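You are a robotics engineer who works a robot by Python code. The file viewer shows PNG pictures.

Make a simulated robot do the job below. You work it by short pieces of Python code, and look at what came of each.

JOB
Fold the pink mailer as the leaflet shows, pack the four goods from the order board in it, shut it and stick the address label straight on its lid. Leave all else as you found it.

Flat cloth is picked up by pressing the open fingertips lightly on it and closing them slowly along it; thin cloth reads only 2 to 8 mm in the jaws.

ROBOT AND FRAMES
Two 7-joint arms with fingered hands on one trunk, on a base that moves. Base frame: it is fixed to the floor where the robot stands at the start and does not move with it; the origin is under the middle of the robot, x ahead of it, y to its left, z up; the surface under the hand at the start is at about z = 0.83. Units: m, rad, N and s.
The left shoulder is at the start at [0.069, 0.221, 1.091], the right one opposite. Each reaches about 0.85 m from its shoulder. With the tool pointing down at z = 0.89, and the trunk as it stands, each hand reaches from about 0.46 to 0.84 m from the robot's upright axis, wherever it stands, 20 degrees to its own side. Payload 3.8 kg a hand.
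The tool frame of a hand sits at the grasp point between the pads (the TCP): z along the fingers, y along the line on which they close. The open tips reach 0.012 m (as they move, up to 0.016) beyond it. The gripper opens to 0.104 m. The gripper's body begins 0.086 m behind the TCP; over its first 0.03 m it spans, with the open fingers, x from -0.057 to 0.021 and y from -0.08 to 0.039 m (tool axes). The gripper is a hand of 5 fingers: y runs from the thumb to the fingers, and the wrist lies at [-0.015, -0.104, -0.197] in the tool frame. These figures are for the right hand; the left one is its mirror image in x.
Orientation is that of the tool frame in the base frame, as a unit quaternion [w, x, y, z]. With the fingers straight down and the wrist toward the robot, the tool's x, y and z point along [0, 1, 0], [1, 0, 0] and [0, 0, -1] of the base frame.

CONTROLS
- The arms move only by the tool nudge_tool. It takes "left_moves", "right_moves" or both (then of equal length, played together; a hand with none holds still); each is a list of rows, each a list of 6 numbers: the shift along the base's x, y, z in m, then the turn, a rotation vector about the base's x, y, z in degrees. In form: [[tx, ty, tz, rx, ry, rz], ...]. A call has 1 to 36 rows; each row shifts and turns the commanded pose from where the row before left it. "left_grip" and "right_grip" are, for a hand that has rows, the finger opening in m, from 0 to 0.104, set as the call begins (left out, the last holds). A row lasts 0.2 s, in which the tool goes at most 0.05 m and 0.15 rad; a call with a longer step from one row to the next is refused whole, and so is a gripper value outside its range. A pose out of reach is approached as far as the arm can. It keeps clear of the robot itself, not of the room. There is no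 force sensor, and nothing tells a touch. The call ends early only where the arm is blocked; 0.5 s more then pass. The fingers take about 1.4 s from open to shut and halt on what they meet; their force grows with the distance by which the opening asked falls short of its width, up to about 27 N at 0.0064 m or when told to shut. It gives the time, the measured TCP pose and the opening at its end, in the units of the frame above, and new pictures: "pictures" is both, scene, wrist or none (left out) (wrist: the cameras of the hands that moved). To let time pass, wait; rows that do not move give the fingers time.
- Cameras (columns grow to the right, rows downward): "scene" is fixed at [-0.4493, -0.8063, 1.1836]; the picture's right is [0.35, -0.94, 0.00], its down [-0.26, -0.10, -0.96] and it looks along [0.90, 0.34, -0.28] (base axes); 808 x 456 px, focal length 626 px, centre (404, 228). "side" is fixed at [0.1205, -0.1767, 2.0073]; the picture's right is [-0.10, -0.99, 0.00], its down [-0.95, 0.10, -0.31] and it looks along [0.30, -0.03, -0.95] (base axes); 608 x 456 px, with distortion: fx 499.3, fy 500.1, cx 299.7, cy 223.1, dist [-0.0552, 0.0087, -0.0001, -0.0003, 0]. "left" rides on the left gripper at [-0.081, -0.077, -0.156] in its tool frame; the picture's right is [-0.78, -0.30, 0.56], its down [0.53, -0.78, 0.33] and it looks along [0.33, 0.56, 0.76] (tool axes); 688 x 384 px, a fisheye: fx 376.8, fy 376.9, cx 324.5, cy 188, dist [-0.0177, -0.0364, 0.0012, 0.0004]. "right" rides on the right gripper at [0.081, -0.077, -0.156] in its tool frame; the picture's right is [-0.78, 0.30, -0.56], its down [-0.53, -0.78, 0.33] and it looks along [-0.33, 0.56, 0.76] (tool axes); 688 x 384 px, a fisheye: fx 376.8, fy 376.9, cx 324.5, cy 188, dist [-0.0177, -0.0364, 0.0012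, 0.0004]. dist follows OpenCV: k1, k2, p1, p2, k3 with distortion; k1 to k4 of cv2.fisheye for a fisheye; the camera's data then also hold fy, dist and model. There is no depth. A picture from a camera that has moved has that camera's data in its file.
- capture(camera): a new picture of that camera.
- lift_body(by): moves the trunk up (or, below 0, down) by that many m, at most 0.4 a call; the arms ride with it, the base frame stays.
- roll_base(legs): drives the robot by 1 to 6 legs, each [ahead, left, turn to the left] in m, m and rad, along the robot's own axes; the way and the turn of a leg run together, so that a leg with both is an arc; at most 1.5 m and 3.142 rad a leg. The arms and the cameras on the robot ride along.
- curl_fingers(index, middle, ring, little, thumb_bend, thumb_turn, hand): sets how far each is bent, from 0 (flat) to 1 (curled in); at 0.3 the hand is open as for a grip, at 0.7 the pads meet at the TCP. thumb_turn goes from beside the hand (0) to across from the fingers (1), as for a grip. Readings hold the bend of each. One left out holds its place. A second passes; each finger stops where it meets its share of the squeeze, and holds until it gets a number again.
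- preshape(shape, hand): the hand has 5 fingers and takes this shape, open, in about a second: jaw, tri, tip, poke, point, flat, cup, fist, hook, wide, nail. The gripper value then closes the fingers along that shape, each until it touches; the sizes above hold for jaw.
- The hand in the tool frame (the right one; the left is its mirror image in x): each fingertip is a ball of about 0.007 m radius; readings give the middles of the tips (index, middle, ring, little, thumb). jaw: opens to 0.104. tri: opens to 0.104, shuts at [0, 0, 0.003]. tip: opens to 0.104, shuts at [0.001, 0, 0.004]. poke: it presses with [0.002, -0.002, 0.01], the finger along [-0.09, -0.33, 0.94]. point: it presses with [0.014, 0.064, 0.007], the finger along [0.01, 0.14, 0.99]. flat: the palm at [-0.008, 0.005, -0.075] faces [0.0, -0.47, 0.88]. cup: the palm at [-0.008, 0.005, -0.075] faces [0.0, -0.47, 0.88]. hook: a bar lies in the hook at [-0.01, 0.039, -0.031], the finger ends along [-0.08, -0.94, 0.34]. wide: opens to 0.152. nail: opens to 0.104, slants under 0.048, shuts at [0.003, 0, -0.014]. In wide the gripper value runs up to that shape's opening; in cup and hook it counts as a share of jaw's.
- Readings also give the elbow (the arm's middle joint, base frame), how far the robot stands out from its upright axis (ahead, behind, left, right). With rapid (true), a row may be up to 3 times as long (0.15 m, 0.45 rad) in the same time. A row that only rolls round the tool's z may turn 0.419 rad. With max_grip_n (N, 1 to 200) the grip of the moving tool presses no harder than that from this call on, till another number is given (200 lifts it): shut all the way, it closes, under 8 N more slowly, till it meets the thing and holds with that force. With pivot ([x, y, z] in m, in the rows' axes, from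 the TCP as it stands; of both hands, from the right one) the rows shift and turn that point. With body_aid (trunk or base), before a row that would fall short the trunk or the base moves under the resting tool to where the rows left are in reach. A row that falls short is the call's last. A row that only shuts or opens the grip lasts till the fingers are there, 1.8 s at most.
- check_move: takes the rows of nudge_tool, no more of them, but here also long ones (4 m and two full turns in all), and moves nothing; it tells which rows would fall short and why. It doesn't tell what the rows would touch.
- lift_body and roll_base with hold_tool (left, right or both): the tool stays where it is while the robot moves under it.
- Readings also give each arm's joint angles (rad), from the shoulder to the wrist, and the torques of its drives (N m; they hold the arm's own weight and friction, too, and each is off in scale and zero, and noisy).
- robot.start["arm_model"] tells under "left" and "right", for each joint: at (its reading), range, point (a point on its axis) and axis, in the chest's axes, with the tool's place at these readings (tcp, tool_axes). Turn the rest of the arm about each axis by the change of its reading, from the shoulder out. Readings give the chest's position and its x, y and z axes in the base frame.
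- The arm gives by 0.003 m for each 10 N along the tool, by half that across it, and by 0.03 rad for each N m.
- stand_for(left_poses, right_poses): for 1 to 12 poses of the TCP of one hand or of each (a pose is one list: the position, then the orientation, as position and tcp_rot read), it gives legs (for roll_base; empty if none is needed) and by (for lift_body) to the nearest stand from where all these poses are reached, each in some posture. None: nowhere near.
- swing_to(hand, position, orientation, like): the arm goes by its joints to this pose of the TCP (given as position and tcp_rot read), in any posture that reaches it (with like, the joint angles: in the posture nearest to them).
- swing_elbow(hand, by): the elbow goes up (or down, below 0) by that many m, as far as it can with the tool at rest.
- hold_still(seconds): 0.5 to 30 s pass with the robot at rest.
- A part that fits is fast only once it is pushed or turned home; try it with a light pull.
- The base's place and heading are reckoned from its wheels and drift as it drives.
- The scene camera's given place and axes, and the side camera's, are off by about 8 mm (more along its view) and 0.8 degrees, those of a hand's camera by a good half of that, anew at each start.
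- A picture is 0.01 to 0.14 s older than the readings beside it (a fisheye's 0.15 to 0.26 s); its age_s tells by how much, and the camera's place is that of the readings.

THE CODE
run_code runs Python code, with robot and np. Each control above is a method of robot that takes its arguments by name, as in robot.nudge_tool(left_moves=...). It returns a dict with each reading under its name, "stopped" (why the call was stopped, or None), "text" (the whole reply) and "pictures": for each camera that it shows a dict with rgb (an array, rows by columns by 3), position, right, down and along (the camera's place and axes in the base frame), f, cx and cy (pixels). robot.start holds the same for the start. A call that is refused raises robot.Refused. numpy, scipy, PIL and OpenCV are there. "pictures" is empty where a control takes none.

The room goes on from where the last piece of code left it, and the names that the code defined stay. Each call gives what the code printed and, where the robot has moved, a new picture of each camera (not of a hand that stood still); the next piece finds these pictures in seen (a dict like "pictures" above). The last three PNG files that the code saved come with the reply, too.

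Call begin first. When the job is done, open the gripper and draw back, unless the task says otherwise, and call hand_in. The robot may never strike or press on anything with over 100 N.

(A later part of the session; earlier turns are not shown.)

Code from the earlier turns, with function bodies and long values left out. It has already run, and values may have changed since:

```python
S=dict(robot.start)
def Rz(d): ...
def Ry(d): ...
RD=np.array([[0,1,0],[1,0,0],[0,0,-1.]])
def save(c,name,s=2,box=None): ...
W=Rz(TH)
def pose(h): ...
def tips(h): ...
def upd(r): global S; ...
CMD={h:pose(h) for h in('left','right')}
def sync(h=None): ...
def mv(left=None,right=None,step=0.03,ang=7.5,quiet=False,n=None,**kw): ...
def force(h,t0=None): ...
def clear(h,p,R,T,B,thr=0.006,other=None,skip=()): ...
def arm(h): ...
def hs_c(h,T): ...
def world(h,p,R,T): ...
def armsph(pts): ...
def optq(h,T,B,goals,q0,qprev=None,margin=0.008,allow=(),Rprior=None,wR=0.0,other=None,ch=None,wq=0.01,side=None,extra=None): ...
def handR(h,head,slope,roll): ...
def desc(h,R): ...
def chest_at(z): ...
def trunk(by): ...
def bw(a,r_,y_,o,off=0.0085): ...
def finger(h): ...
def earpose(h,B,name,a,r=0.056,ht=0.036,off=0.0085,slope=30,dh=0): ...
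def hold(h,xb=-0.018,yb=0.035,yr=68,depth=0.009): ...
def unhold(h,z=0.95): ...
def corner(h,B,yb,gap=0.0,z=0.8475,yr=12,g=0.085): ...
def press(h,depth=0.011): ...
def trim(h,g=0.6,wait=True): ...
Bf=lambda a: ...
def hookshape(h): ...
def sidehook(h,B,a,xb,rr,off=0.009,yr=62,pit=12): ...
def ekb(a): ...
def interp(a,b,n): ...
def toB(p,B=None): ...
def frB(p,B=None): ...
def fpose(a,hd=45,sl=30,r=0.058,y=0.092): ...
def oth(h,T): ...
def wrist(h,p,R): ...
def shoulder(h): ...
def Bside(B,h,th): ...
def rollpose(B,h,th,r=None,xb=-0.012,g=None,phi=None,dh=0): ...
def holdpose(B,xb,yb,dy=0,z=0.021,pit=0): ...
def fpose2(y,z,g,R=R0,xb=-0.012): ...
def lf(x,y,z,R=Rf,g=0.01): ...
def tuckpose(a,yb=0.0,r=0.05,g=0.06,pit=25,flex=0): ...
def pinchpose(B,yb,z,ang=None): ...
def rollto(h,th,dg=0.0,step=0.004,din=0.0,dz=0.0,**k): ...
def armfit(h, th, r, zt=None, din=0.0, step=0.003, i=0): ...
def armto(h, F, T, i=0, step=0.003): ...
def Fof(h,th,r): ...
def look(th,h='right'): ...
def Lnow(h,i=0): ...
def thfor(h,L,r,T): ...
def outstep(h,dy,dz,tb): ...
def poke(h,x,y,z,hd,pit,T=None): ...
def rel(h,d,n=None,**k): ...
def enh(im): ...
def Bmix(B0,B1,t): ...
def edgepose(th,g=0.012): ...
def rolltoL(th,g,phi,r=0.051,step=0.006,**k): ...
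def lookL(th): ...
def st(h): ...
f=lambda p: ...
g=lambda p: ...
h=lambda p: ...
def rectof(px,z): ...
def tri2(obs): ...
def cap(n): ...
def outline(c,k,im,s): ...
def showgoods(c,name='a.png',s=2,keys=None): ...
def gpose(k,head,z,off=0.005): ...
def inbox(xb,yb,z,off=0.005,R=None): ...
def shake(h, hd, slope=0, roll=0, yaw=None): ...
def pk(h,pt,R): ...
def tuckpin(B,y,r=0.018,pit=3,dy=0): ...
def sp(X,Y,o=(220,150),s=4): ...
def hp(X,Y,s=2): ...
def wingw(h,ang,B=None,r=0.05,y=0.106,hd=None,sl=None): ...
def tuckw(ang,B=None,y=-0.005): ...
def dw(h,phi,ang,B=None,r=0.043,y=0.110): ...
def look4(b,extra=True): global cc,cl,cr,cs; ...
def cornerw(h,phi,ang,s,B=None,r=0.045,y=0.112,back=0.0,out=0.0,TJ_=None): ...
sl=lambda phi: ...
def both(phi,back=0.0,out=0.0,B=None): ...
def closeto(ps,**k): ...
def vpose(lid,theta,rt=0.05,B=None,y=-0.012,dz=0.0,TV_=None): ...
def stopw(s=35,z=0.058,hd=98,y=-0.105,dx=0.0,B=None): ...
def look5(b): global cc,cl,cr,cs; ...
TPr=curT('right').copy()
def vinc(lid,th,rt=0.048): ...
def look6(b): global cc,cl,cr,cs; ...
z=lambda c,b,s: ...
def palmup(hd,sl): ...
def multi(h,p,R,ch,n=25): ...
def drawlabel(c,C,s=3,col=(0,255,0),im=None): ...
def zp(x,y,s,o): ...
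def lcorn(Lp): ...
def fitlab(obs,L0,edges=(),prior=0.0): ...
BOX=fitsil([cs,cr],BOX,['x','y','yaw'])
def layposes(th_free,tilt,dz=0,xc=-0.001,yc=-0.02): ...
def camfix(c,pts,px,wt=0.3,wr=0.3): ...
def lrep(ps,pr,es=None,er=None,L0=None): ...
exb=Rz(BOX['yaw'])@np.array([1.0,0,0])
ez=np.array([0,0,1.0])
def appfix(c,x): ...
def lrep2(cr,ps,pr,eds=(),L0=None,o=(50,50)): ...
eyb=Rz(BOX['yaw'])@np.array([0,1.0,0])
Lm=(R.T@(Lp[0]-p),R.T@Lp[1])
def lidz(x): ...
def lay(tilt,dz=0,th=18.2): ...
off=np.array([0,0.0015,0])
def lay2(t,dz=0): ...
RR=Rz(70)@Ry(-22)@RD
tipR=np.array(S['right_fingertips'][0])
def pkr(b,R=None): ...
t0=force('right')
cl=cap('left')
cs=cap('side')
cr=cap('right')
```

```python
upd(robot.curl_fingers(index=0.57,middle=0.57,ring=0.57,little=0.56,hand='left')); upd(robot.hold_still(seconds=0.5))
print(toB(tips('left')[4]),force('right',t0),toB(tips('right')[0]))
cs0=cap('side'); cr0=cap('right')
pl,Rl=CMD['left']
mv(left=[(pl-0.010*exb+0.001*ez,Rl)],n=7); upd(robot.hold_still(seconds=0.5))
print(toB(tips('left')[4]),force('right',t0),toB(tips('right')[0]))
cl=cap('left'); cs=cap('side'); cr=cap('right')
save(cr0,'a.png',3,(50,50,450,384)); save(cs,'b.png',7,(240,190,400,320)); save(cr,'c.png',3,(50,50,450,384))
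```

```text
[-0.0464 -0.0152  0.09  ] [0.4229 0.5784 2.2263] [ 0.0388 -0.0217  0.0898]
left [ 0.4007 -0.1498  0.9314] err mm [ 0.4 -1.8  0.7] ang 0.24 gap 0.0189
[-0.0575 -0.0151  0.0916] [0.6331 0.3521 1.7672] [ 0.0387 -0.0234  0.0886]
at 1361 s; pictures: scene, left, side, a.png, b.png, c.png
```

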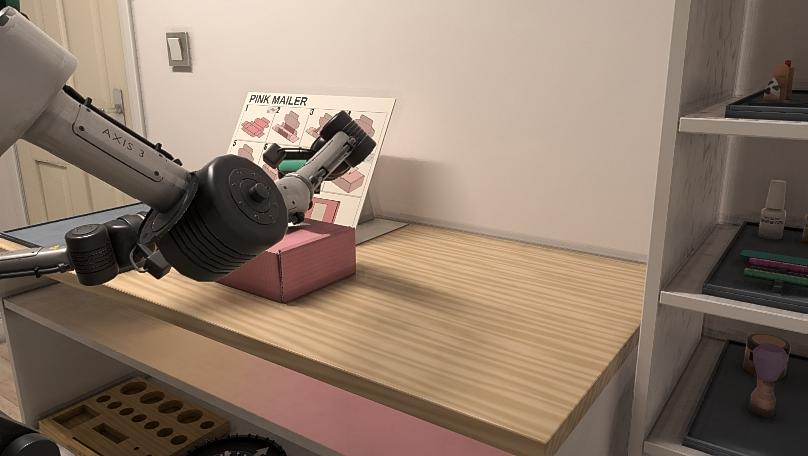

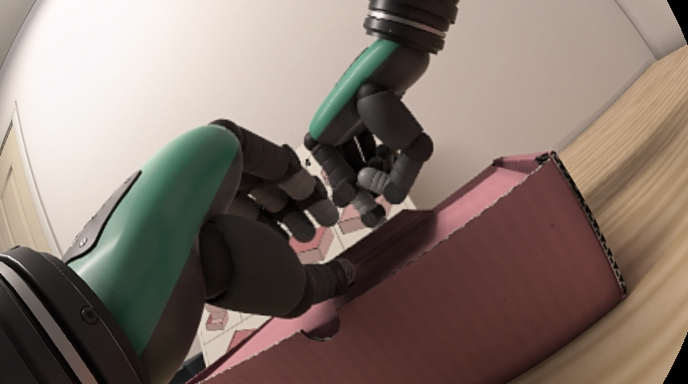

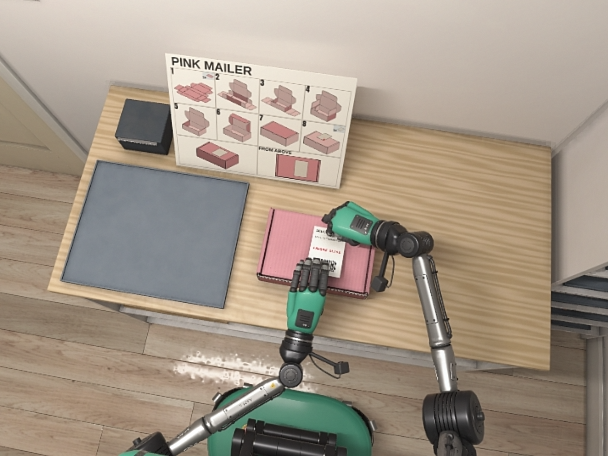

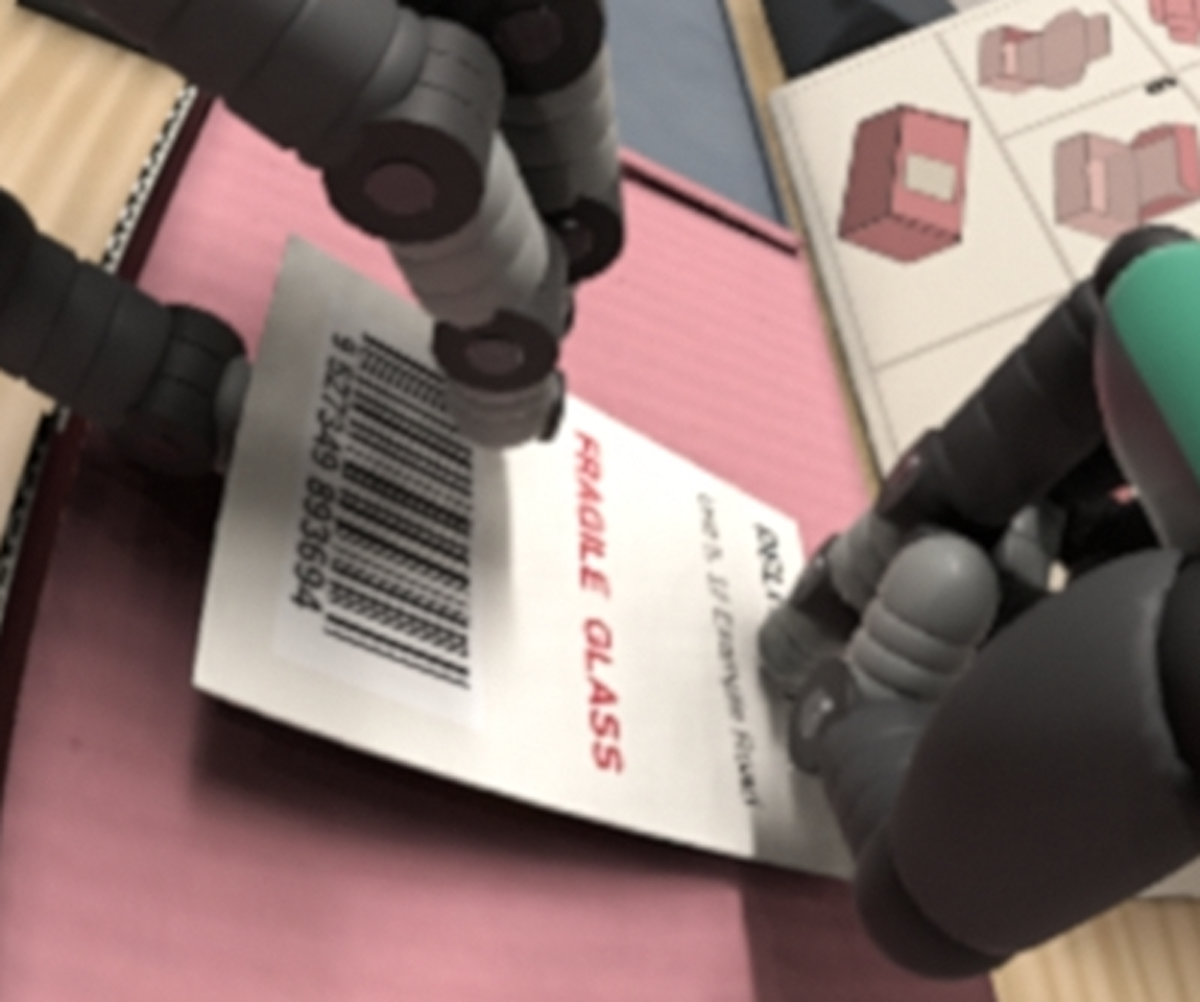

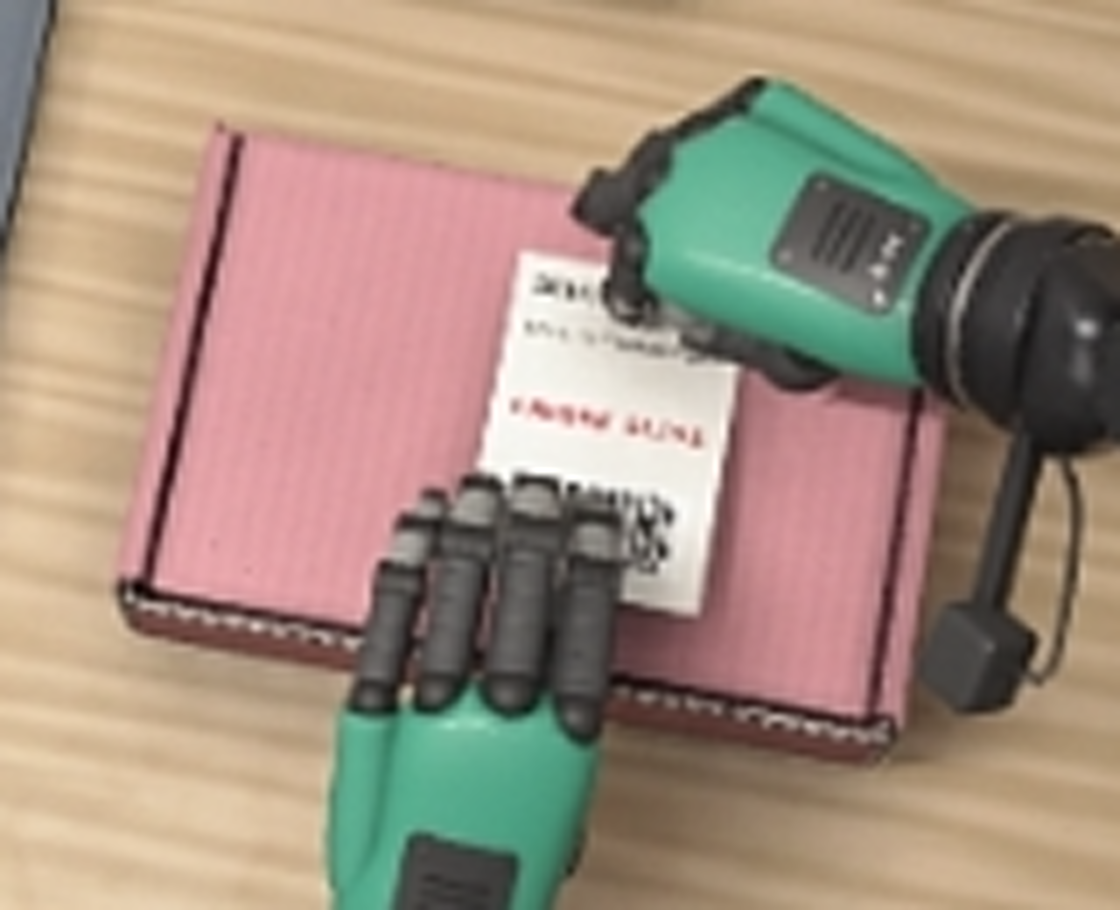

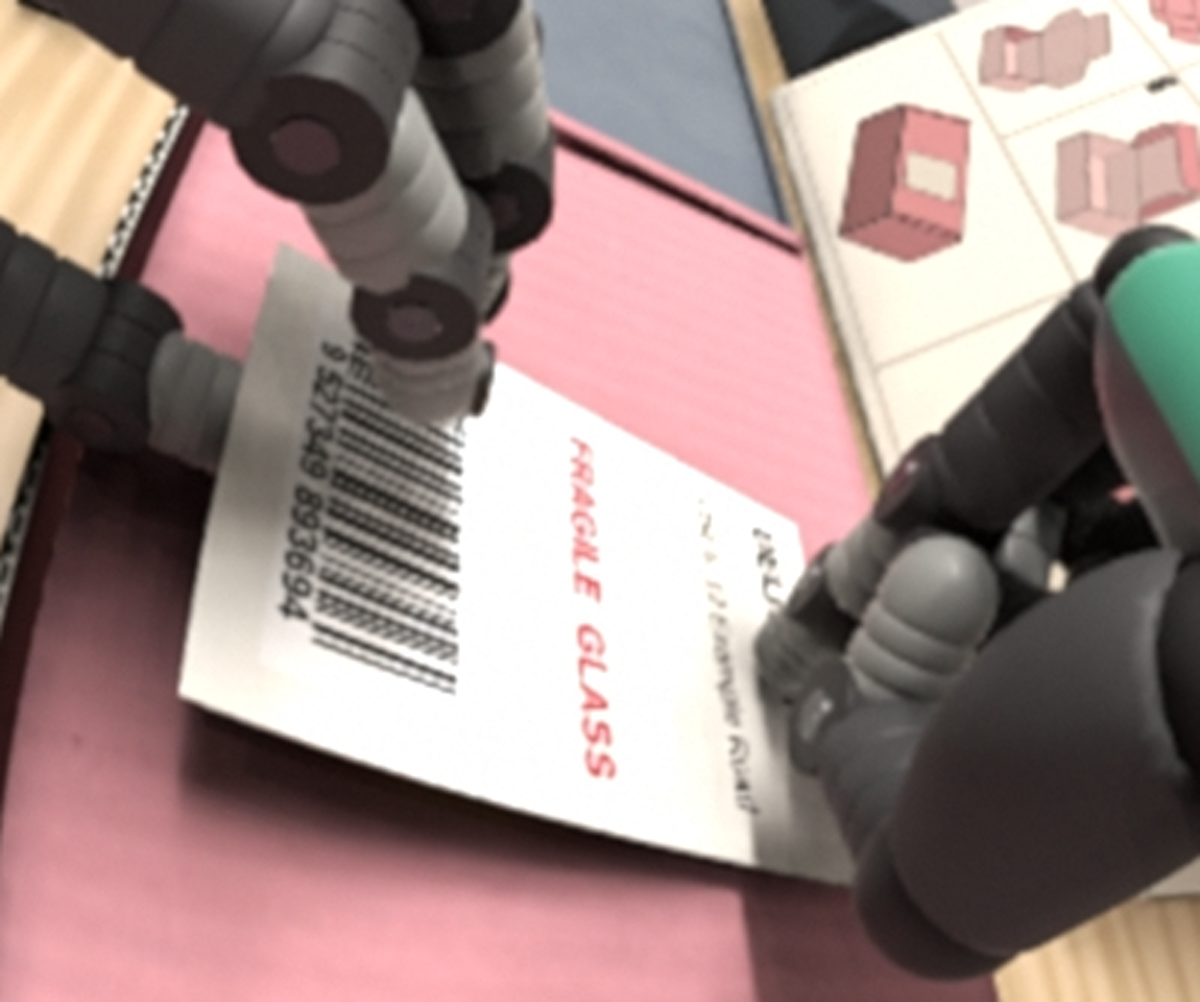

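```python
pl,Rl=CMD['left']
mv(left=[(pl-0.020*exb+0.0015*ez,Rl)],n=12); upd(robot.hold_still(seconds=0.6))
print(toB(tips('left')[4]),force('right',t0),toB(tips('right')[0]))
cl=cap('left'); cs=cap('side'); cr=cap('right')
save(cl,'a.png',4,(270,130,520,340)); save(cs,'b.png',7,(240,190,400,320)); save(cr,'c.png',3,(50,50,450,384))
```

```text
left [ 0.3803 -0.149   0.9324] err mm [ 0.  -1.7  0.2] ang 0.24 gap 0.0206
[-0.0762 -0.0142  0.0916] [ 0.5216 -0.3731 -0.4501] [ 0.0372 -0.0225  0.0869]
at 1364 s; pictures: scene, left, side, a.png, b.png, c.png
```

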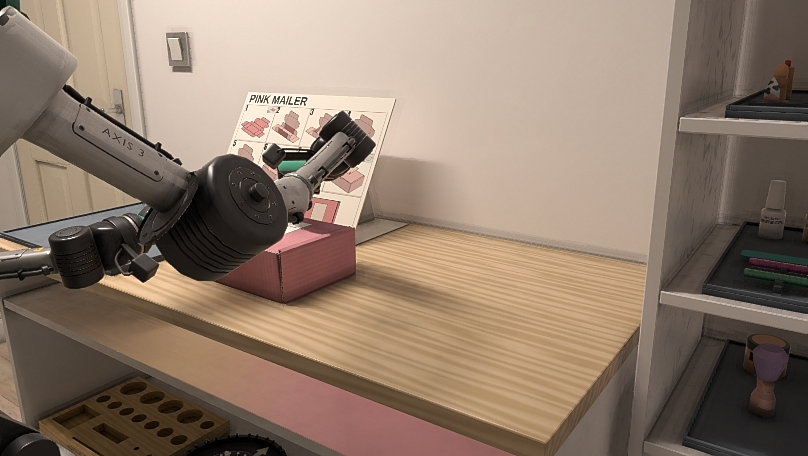

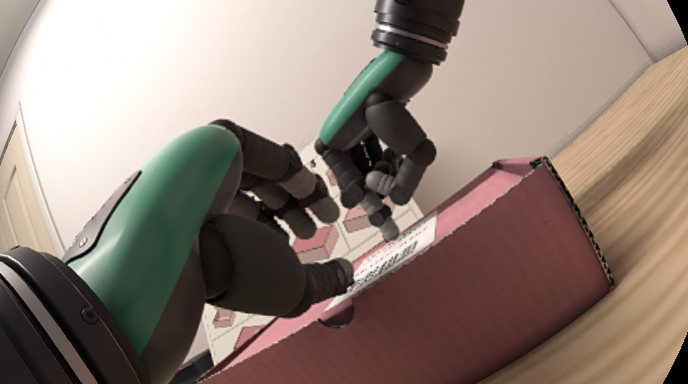

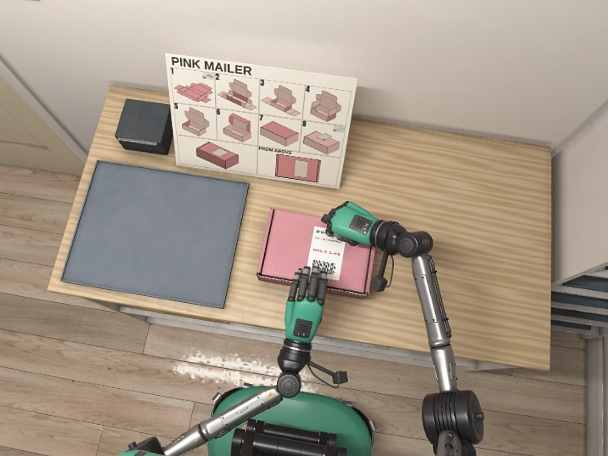

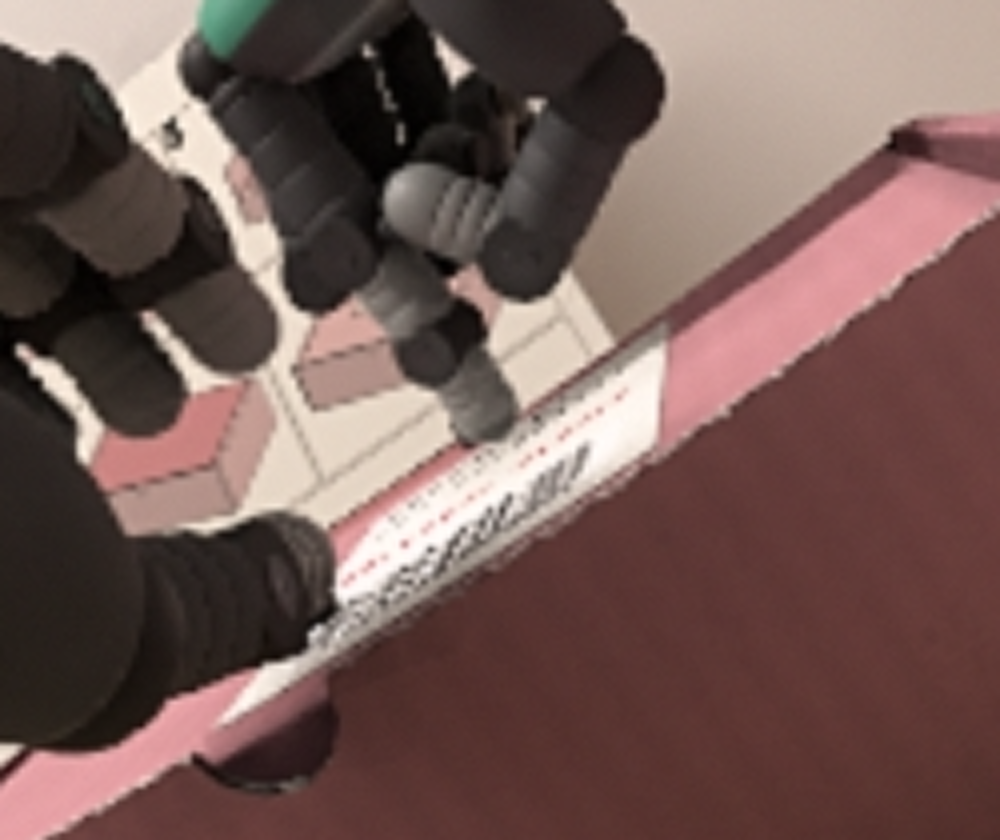

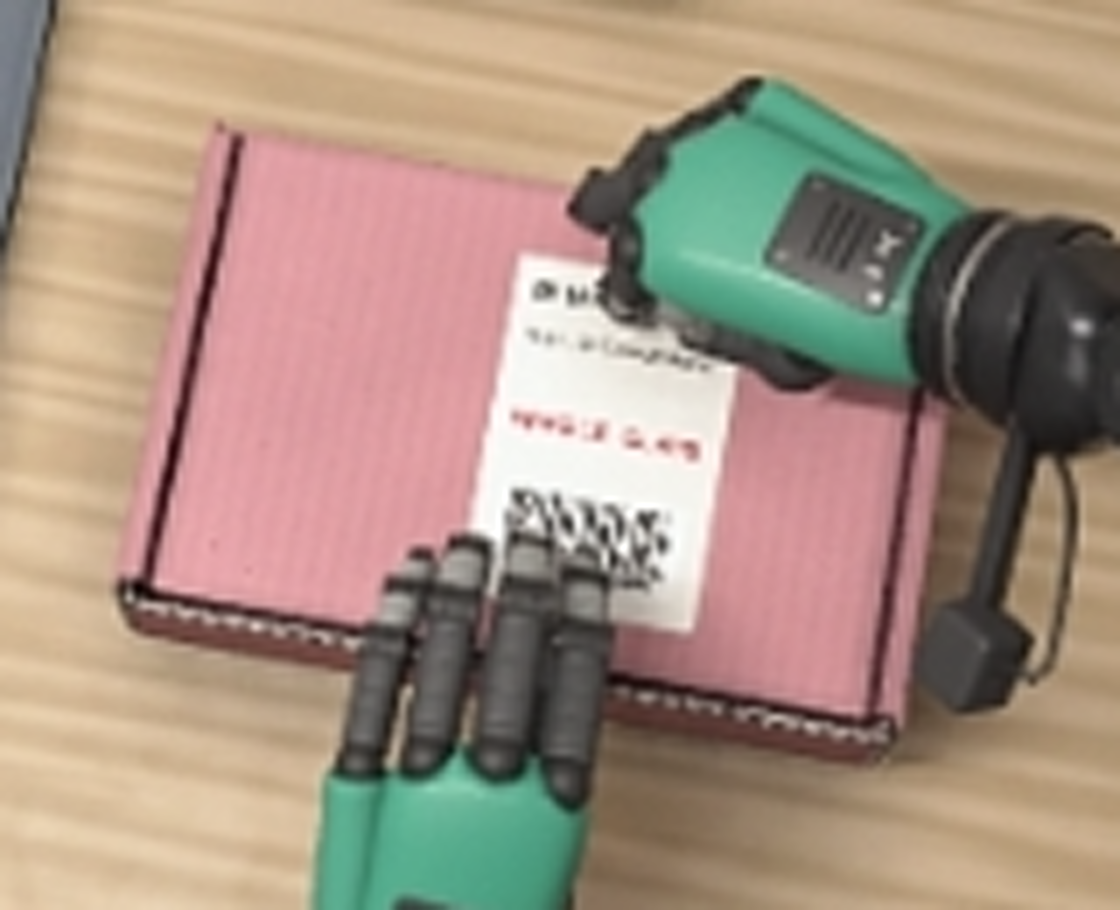

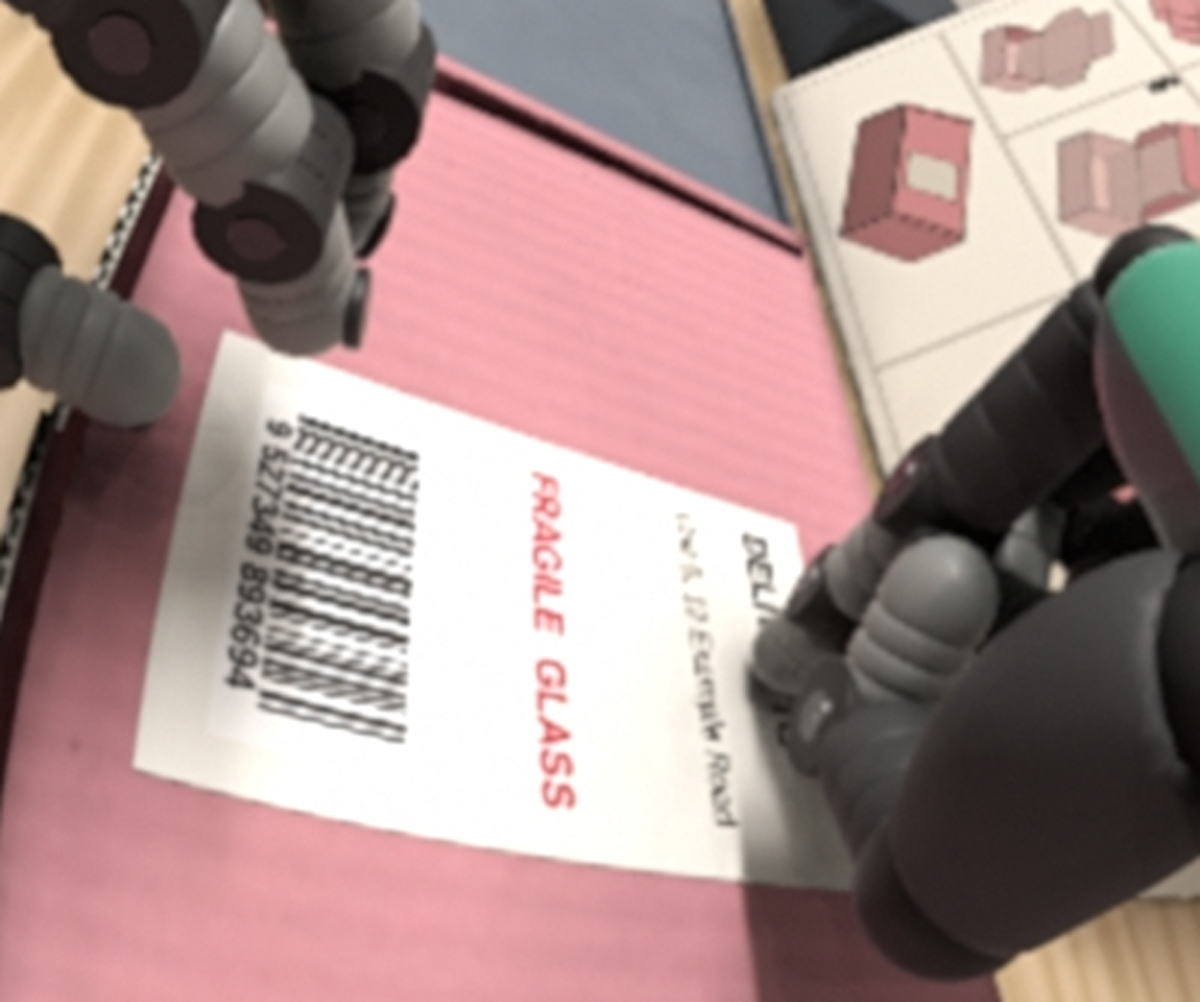

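```python
Lp=lrep2(cr,{0:(520,252),2:(691,635)},{0:(795,524),2:(133,768),3:(226,330)},[('s',0,3,(470,530)),('s',1,2,(735,370)),('r',1,2,(742,881))])
pl,Rl=CMD['left']
mv(left=[(pl-0.015*exb+0.012*ez,Rl),(pl-0.05*exb+0.04*eyb+0.04*ez,Rl)],step=0.008)
def press(x,y,Fmax=8.0,hold=1.0,verbose=True):
    zc=lidz(x)+0.007
    p,R=pose('right'); 
    tb=toB(tips('right')[0])
    if tb[2]<zc+0.010: rel('right',[0,0,zc+0.016-tb[2]],n=3)
    mv(right=[pkr([x,y,zc+0.014])],step=0.012,quiet=True)
    mv(right=[pkr([x,y,zc+0.004])],step=0.005,quiet=True); upd(robot.hold_still(seconds=0.5))
    t=force('right'); log=[]
    for i in range(12):
        rel('right',[0,0,-0.002],n=1); F=force('right',t); log.append(round(F[2],1))
        if F[2]>Fmax: break
    upd(robot.hold_still(seconds=hold)); F=force('right',t)
    if verbose: print((x,y),log,'F',F.round(1),'tip',toB(tips('right')[0]),S['right_fingertips'][0])
    return t
t1=press(-0.004,-0.025)
cl=cap('left'); cs=cap('side'); cr=cap('right')
save(cl,'a.png',2); save(cs,'b.png',7,(240,190,400,320)); save(cr,'c.png',2)
```

```text
res [ 0.1  0.6 -0.1  1.2  0.2  0.1  1.1  0.2  0.4 -0.  -0.1  0.1 -0.4]
centre [ 0.4536 -0.1549  0.9059] ypr [-2.3 -1.7  1.6]
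[[ 0.0562  0.0186  0.0786]
 [ 0.0558 -0.0574  0.0765]
 [-0.0601 -0.0567  0.0731]
 [-0.0598  0.0193  0.0752]] centre [-0.002  -0.019   0.0759] [-0.3362 -1.6737  1.5794]
left [ 0.3336 -0.1096  0.9734] err mm [ 1.9 -4.   1.2] ang 0.16 gap 0.0206
(-0.004, -0.025) [np.float64(0.9), np.float64(1.4), np.float64(2.7), np.float64(6.4), np.float64(9.3)] F [-3.5 -1.3 10.4] tip [-0.0025 -0.024   0.0847] [0.002, -0.0004, 0.0032]
at 1374 s; pictures: scene, right, left, side, a.png, b.png, c.png
```

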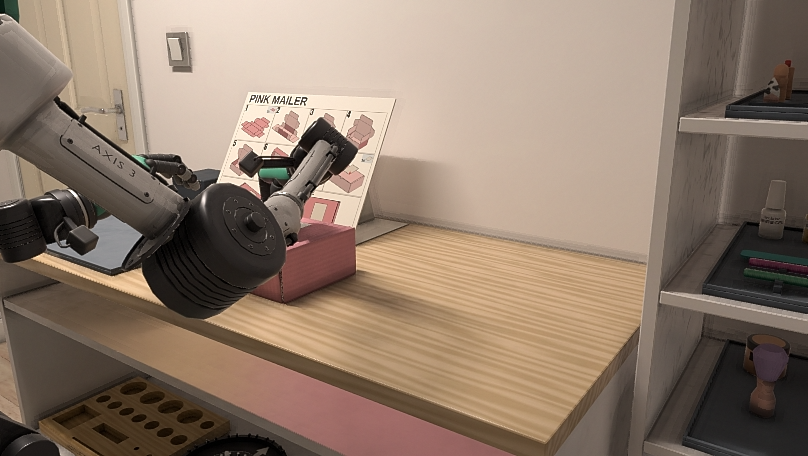

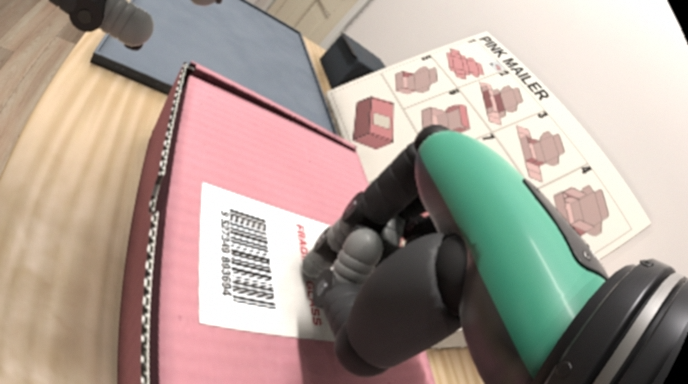

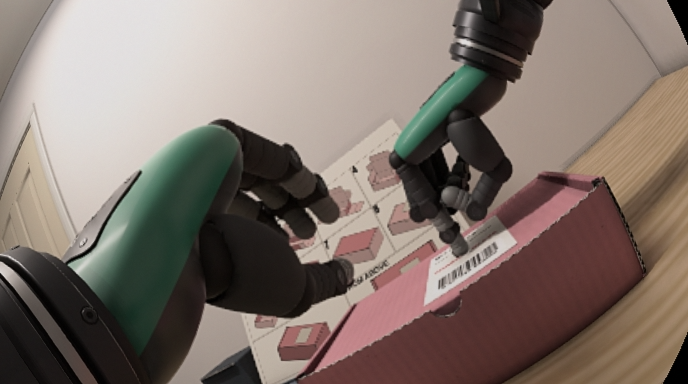

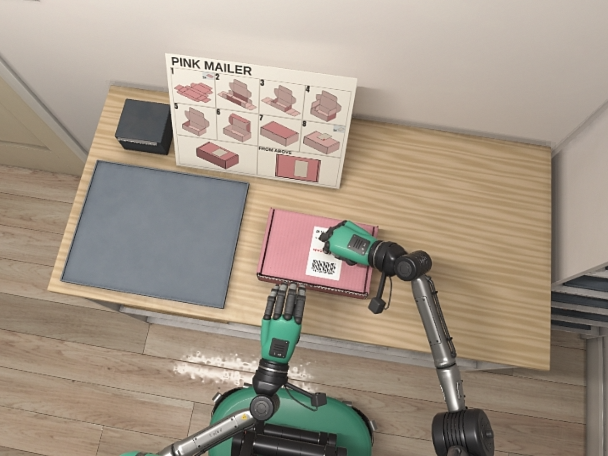

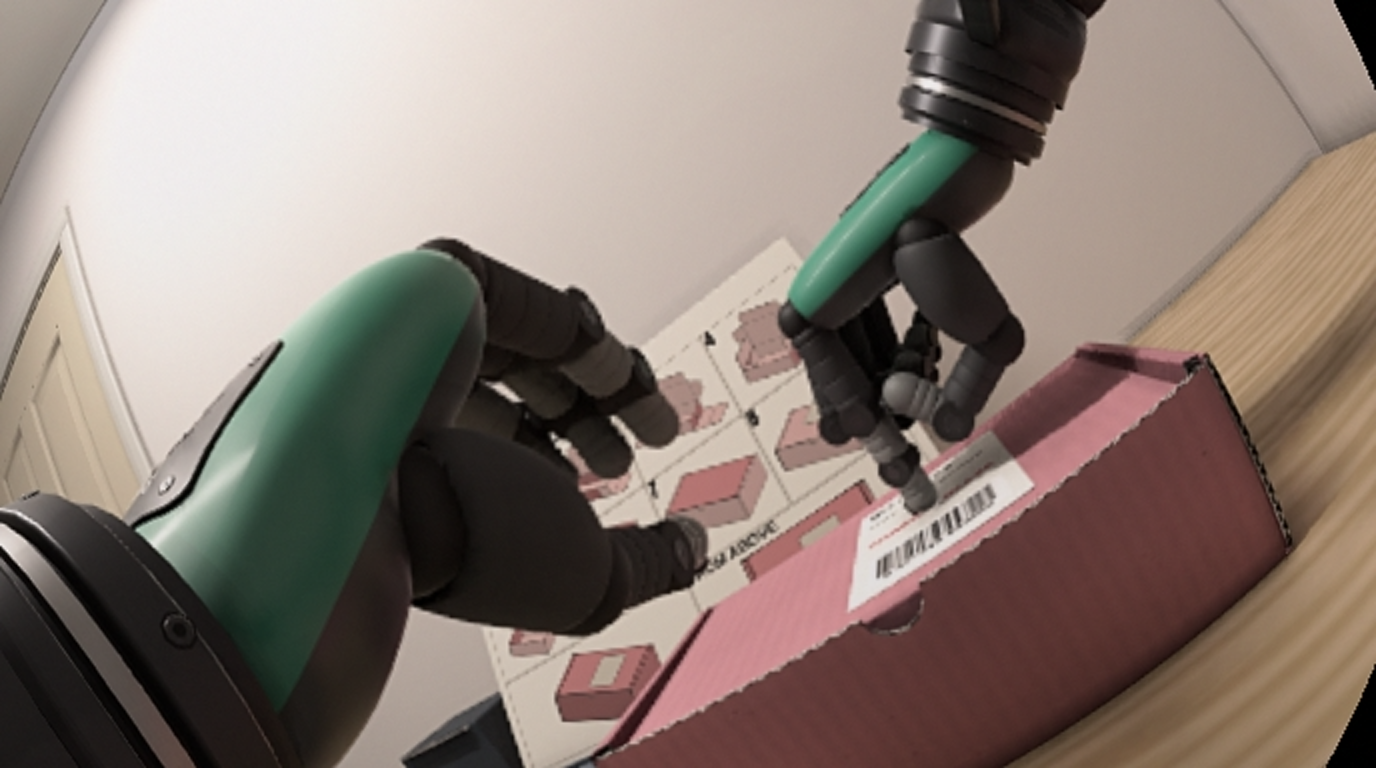

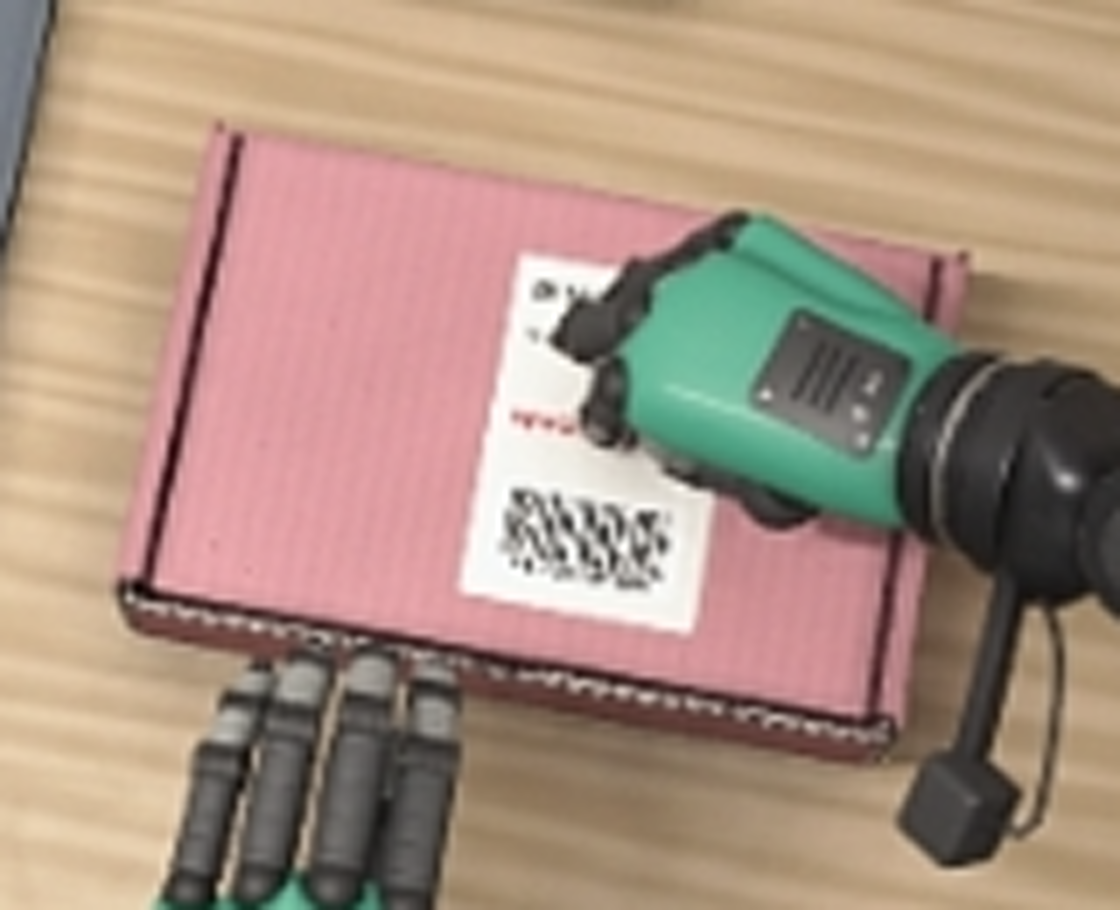

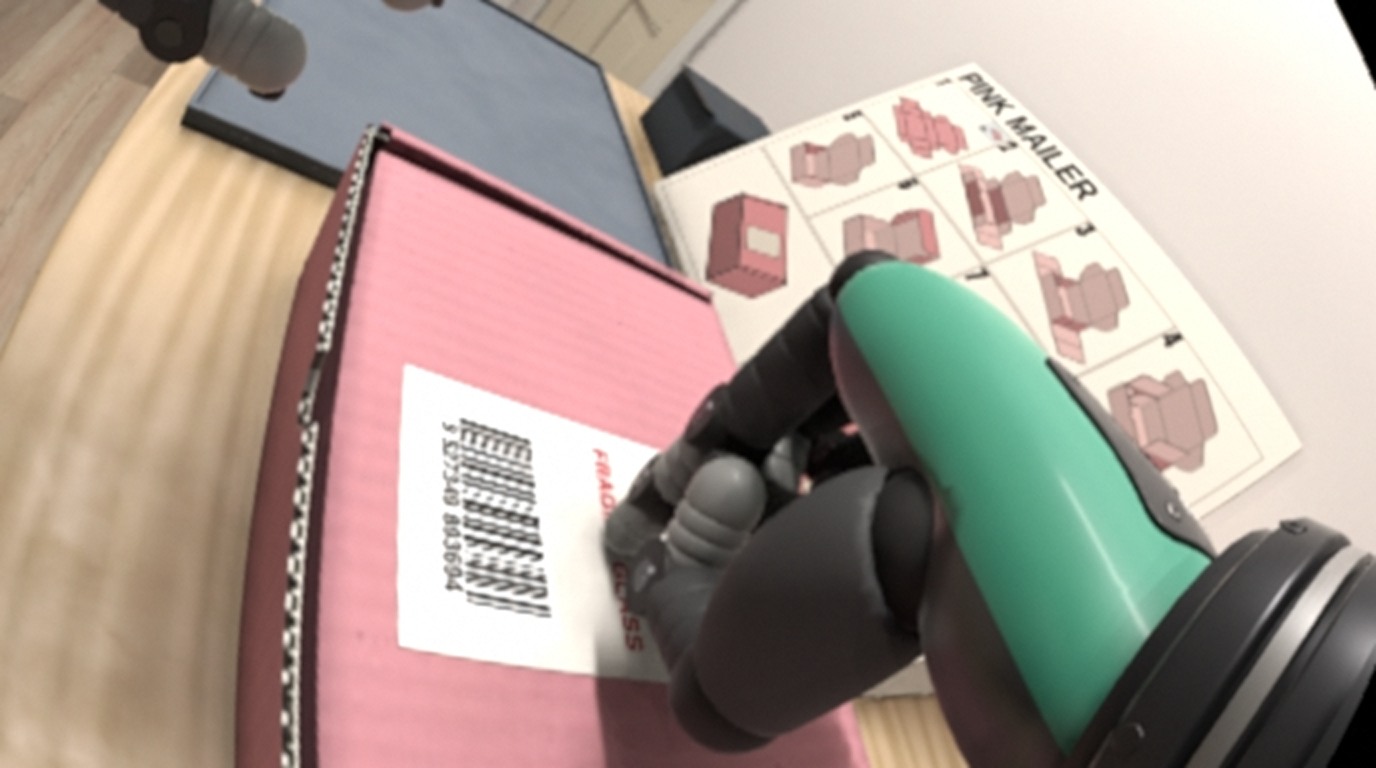

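```python
print(W.T@np.array(S['right_elbow']))
pl,Rl=CMD['left']
rel('right',[0,0,0.02],n=4); sync('right'); CMD['right']=(CMD['right'][0],RR)
mv(left=[(pl-0.01*exb+0.06*eyb+0.03*ez,Rl)],step=0.015,quiet=True)
for dx,dy in [(0.043,0),(0.043,0.025),(0,0.025),(-0.043,0.025),(-0.043,0),(-0.043,-0.025),(0,-0.025),(0.043,-0.025)]:
    press(-0.006+dx,-0.024+dy,Fmax=6.0,hold=0.6)
    rel('right',[0,0,0.018],n=3)
print(W.T@np.array(S['right_elbow']))
mv(right=[pkr([0.03,-0.135,0.15])],step=0.02,quiet=True)
cl=cap('left'); cs=cap('side'); cr=cap('right')
save(cl,'a.png',2); save(cs,'b.png',7,(240,190,400,320)); save(cr,'c.png',3,(0,0,450,384))
```

```text
[ 0.1105 -0.4558  1.0172]
(0.037, -0.024) [np.float64(0.6), np.float64(4.4), np.float64(6.2)] F [-2.6 -1.2  6.1] tip [ 0.0371 -0.0225  0.0872] [0.0018, -0.0001, 0.0032]
(0.037, 0.0010000000000000009) [np.float64(1.2), np.float64(2.5), np.float64(5.8), np.float64(8.0)] F [-1.9 -0.6  7.2] tip [0.0352 0.0035 0.0858] [0.0024, 0.0011, 0.0035]
(-0.006, 0.0010000000000000009) [np.float64(2.0), np.float64(4.5), np.float64(6.9)] F [-2.3 -1.   7.1] tip [-0.0059  0.003   0.0837] [0.0024, 0.0011, 0.0035]
(-0.048999999999999995, 0.0010000000000000009) [np.float64(1.3), np.float64(6.8)] F [-0.2  1.2  6.2] tip [-0.0509  0.0022  0.0842] [0.0026, 0.0012, 0.0027]
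(-0.048999999999999995, -0.024) [np.float64(1.4), np.float64(3.9), np.float64(6.3)] F [-1.3  1.4  7.5] tip [-0.0496 -0.0204  0.0828] [0.0018, 0.0018, 0.0029]
(-0.048999999999999995, -0.049) [np.float64(0.4), np.float64(5.7), np.float64(7.9)] F [-2.8 -2.   8.3] tip [-0.0512 -0.0489  0.084 ] [0.0016, -0.0004, 0.0024]
(-0.006, -0.049) [np.float64(3.0), np.float64(6.9)] F [-2.8 -1.2  6.4] tip [-0.0069 -0.0466  0.0864] [0.0027, 0.0011, 0.0027]
(0.037, -0.049) [np.float64(1.3), np.float64(3.1), np.float64(7.0)] F [-2.4 -3.5  7.4] tip [ 0.0372 -0.0498  0.0856] [0.0021, 0.0012, 0.0033]
[ 0.1366 -0.4463  1.0371]
at 1424 s; pictures: scene, right, left, side, a.png, b.png, c.png
```

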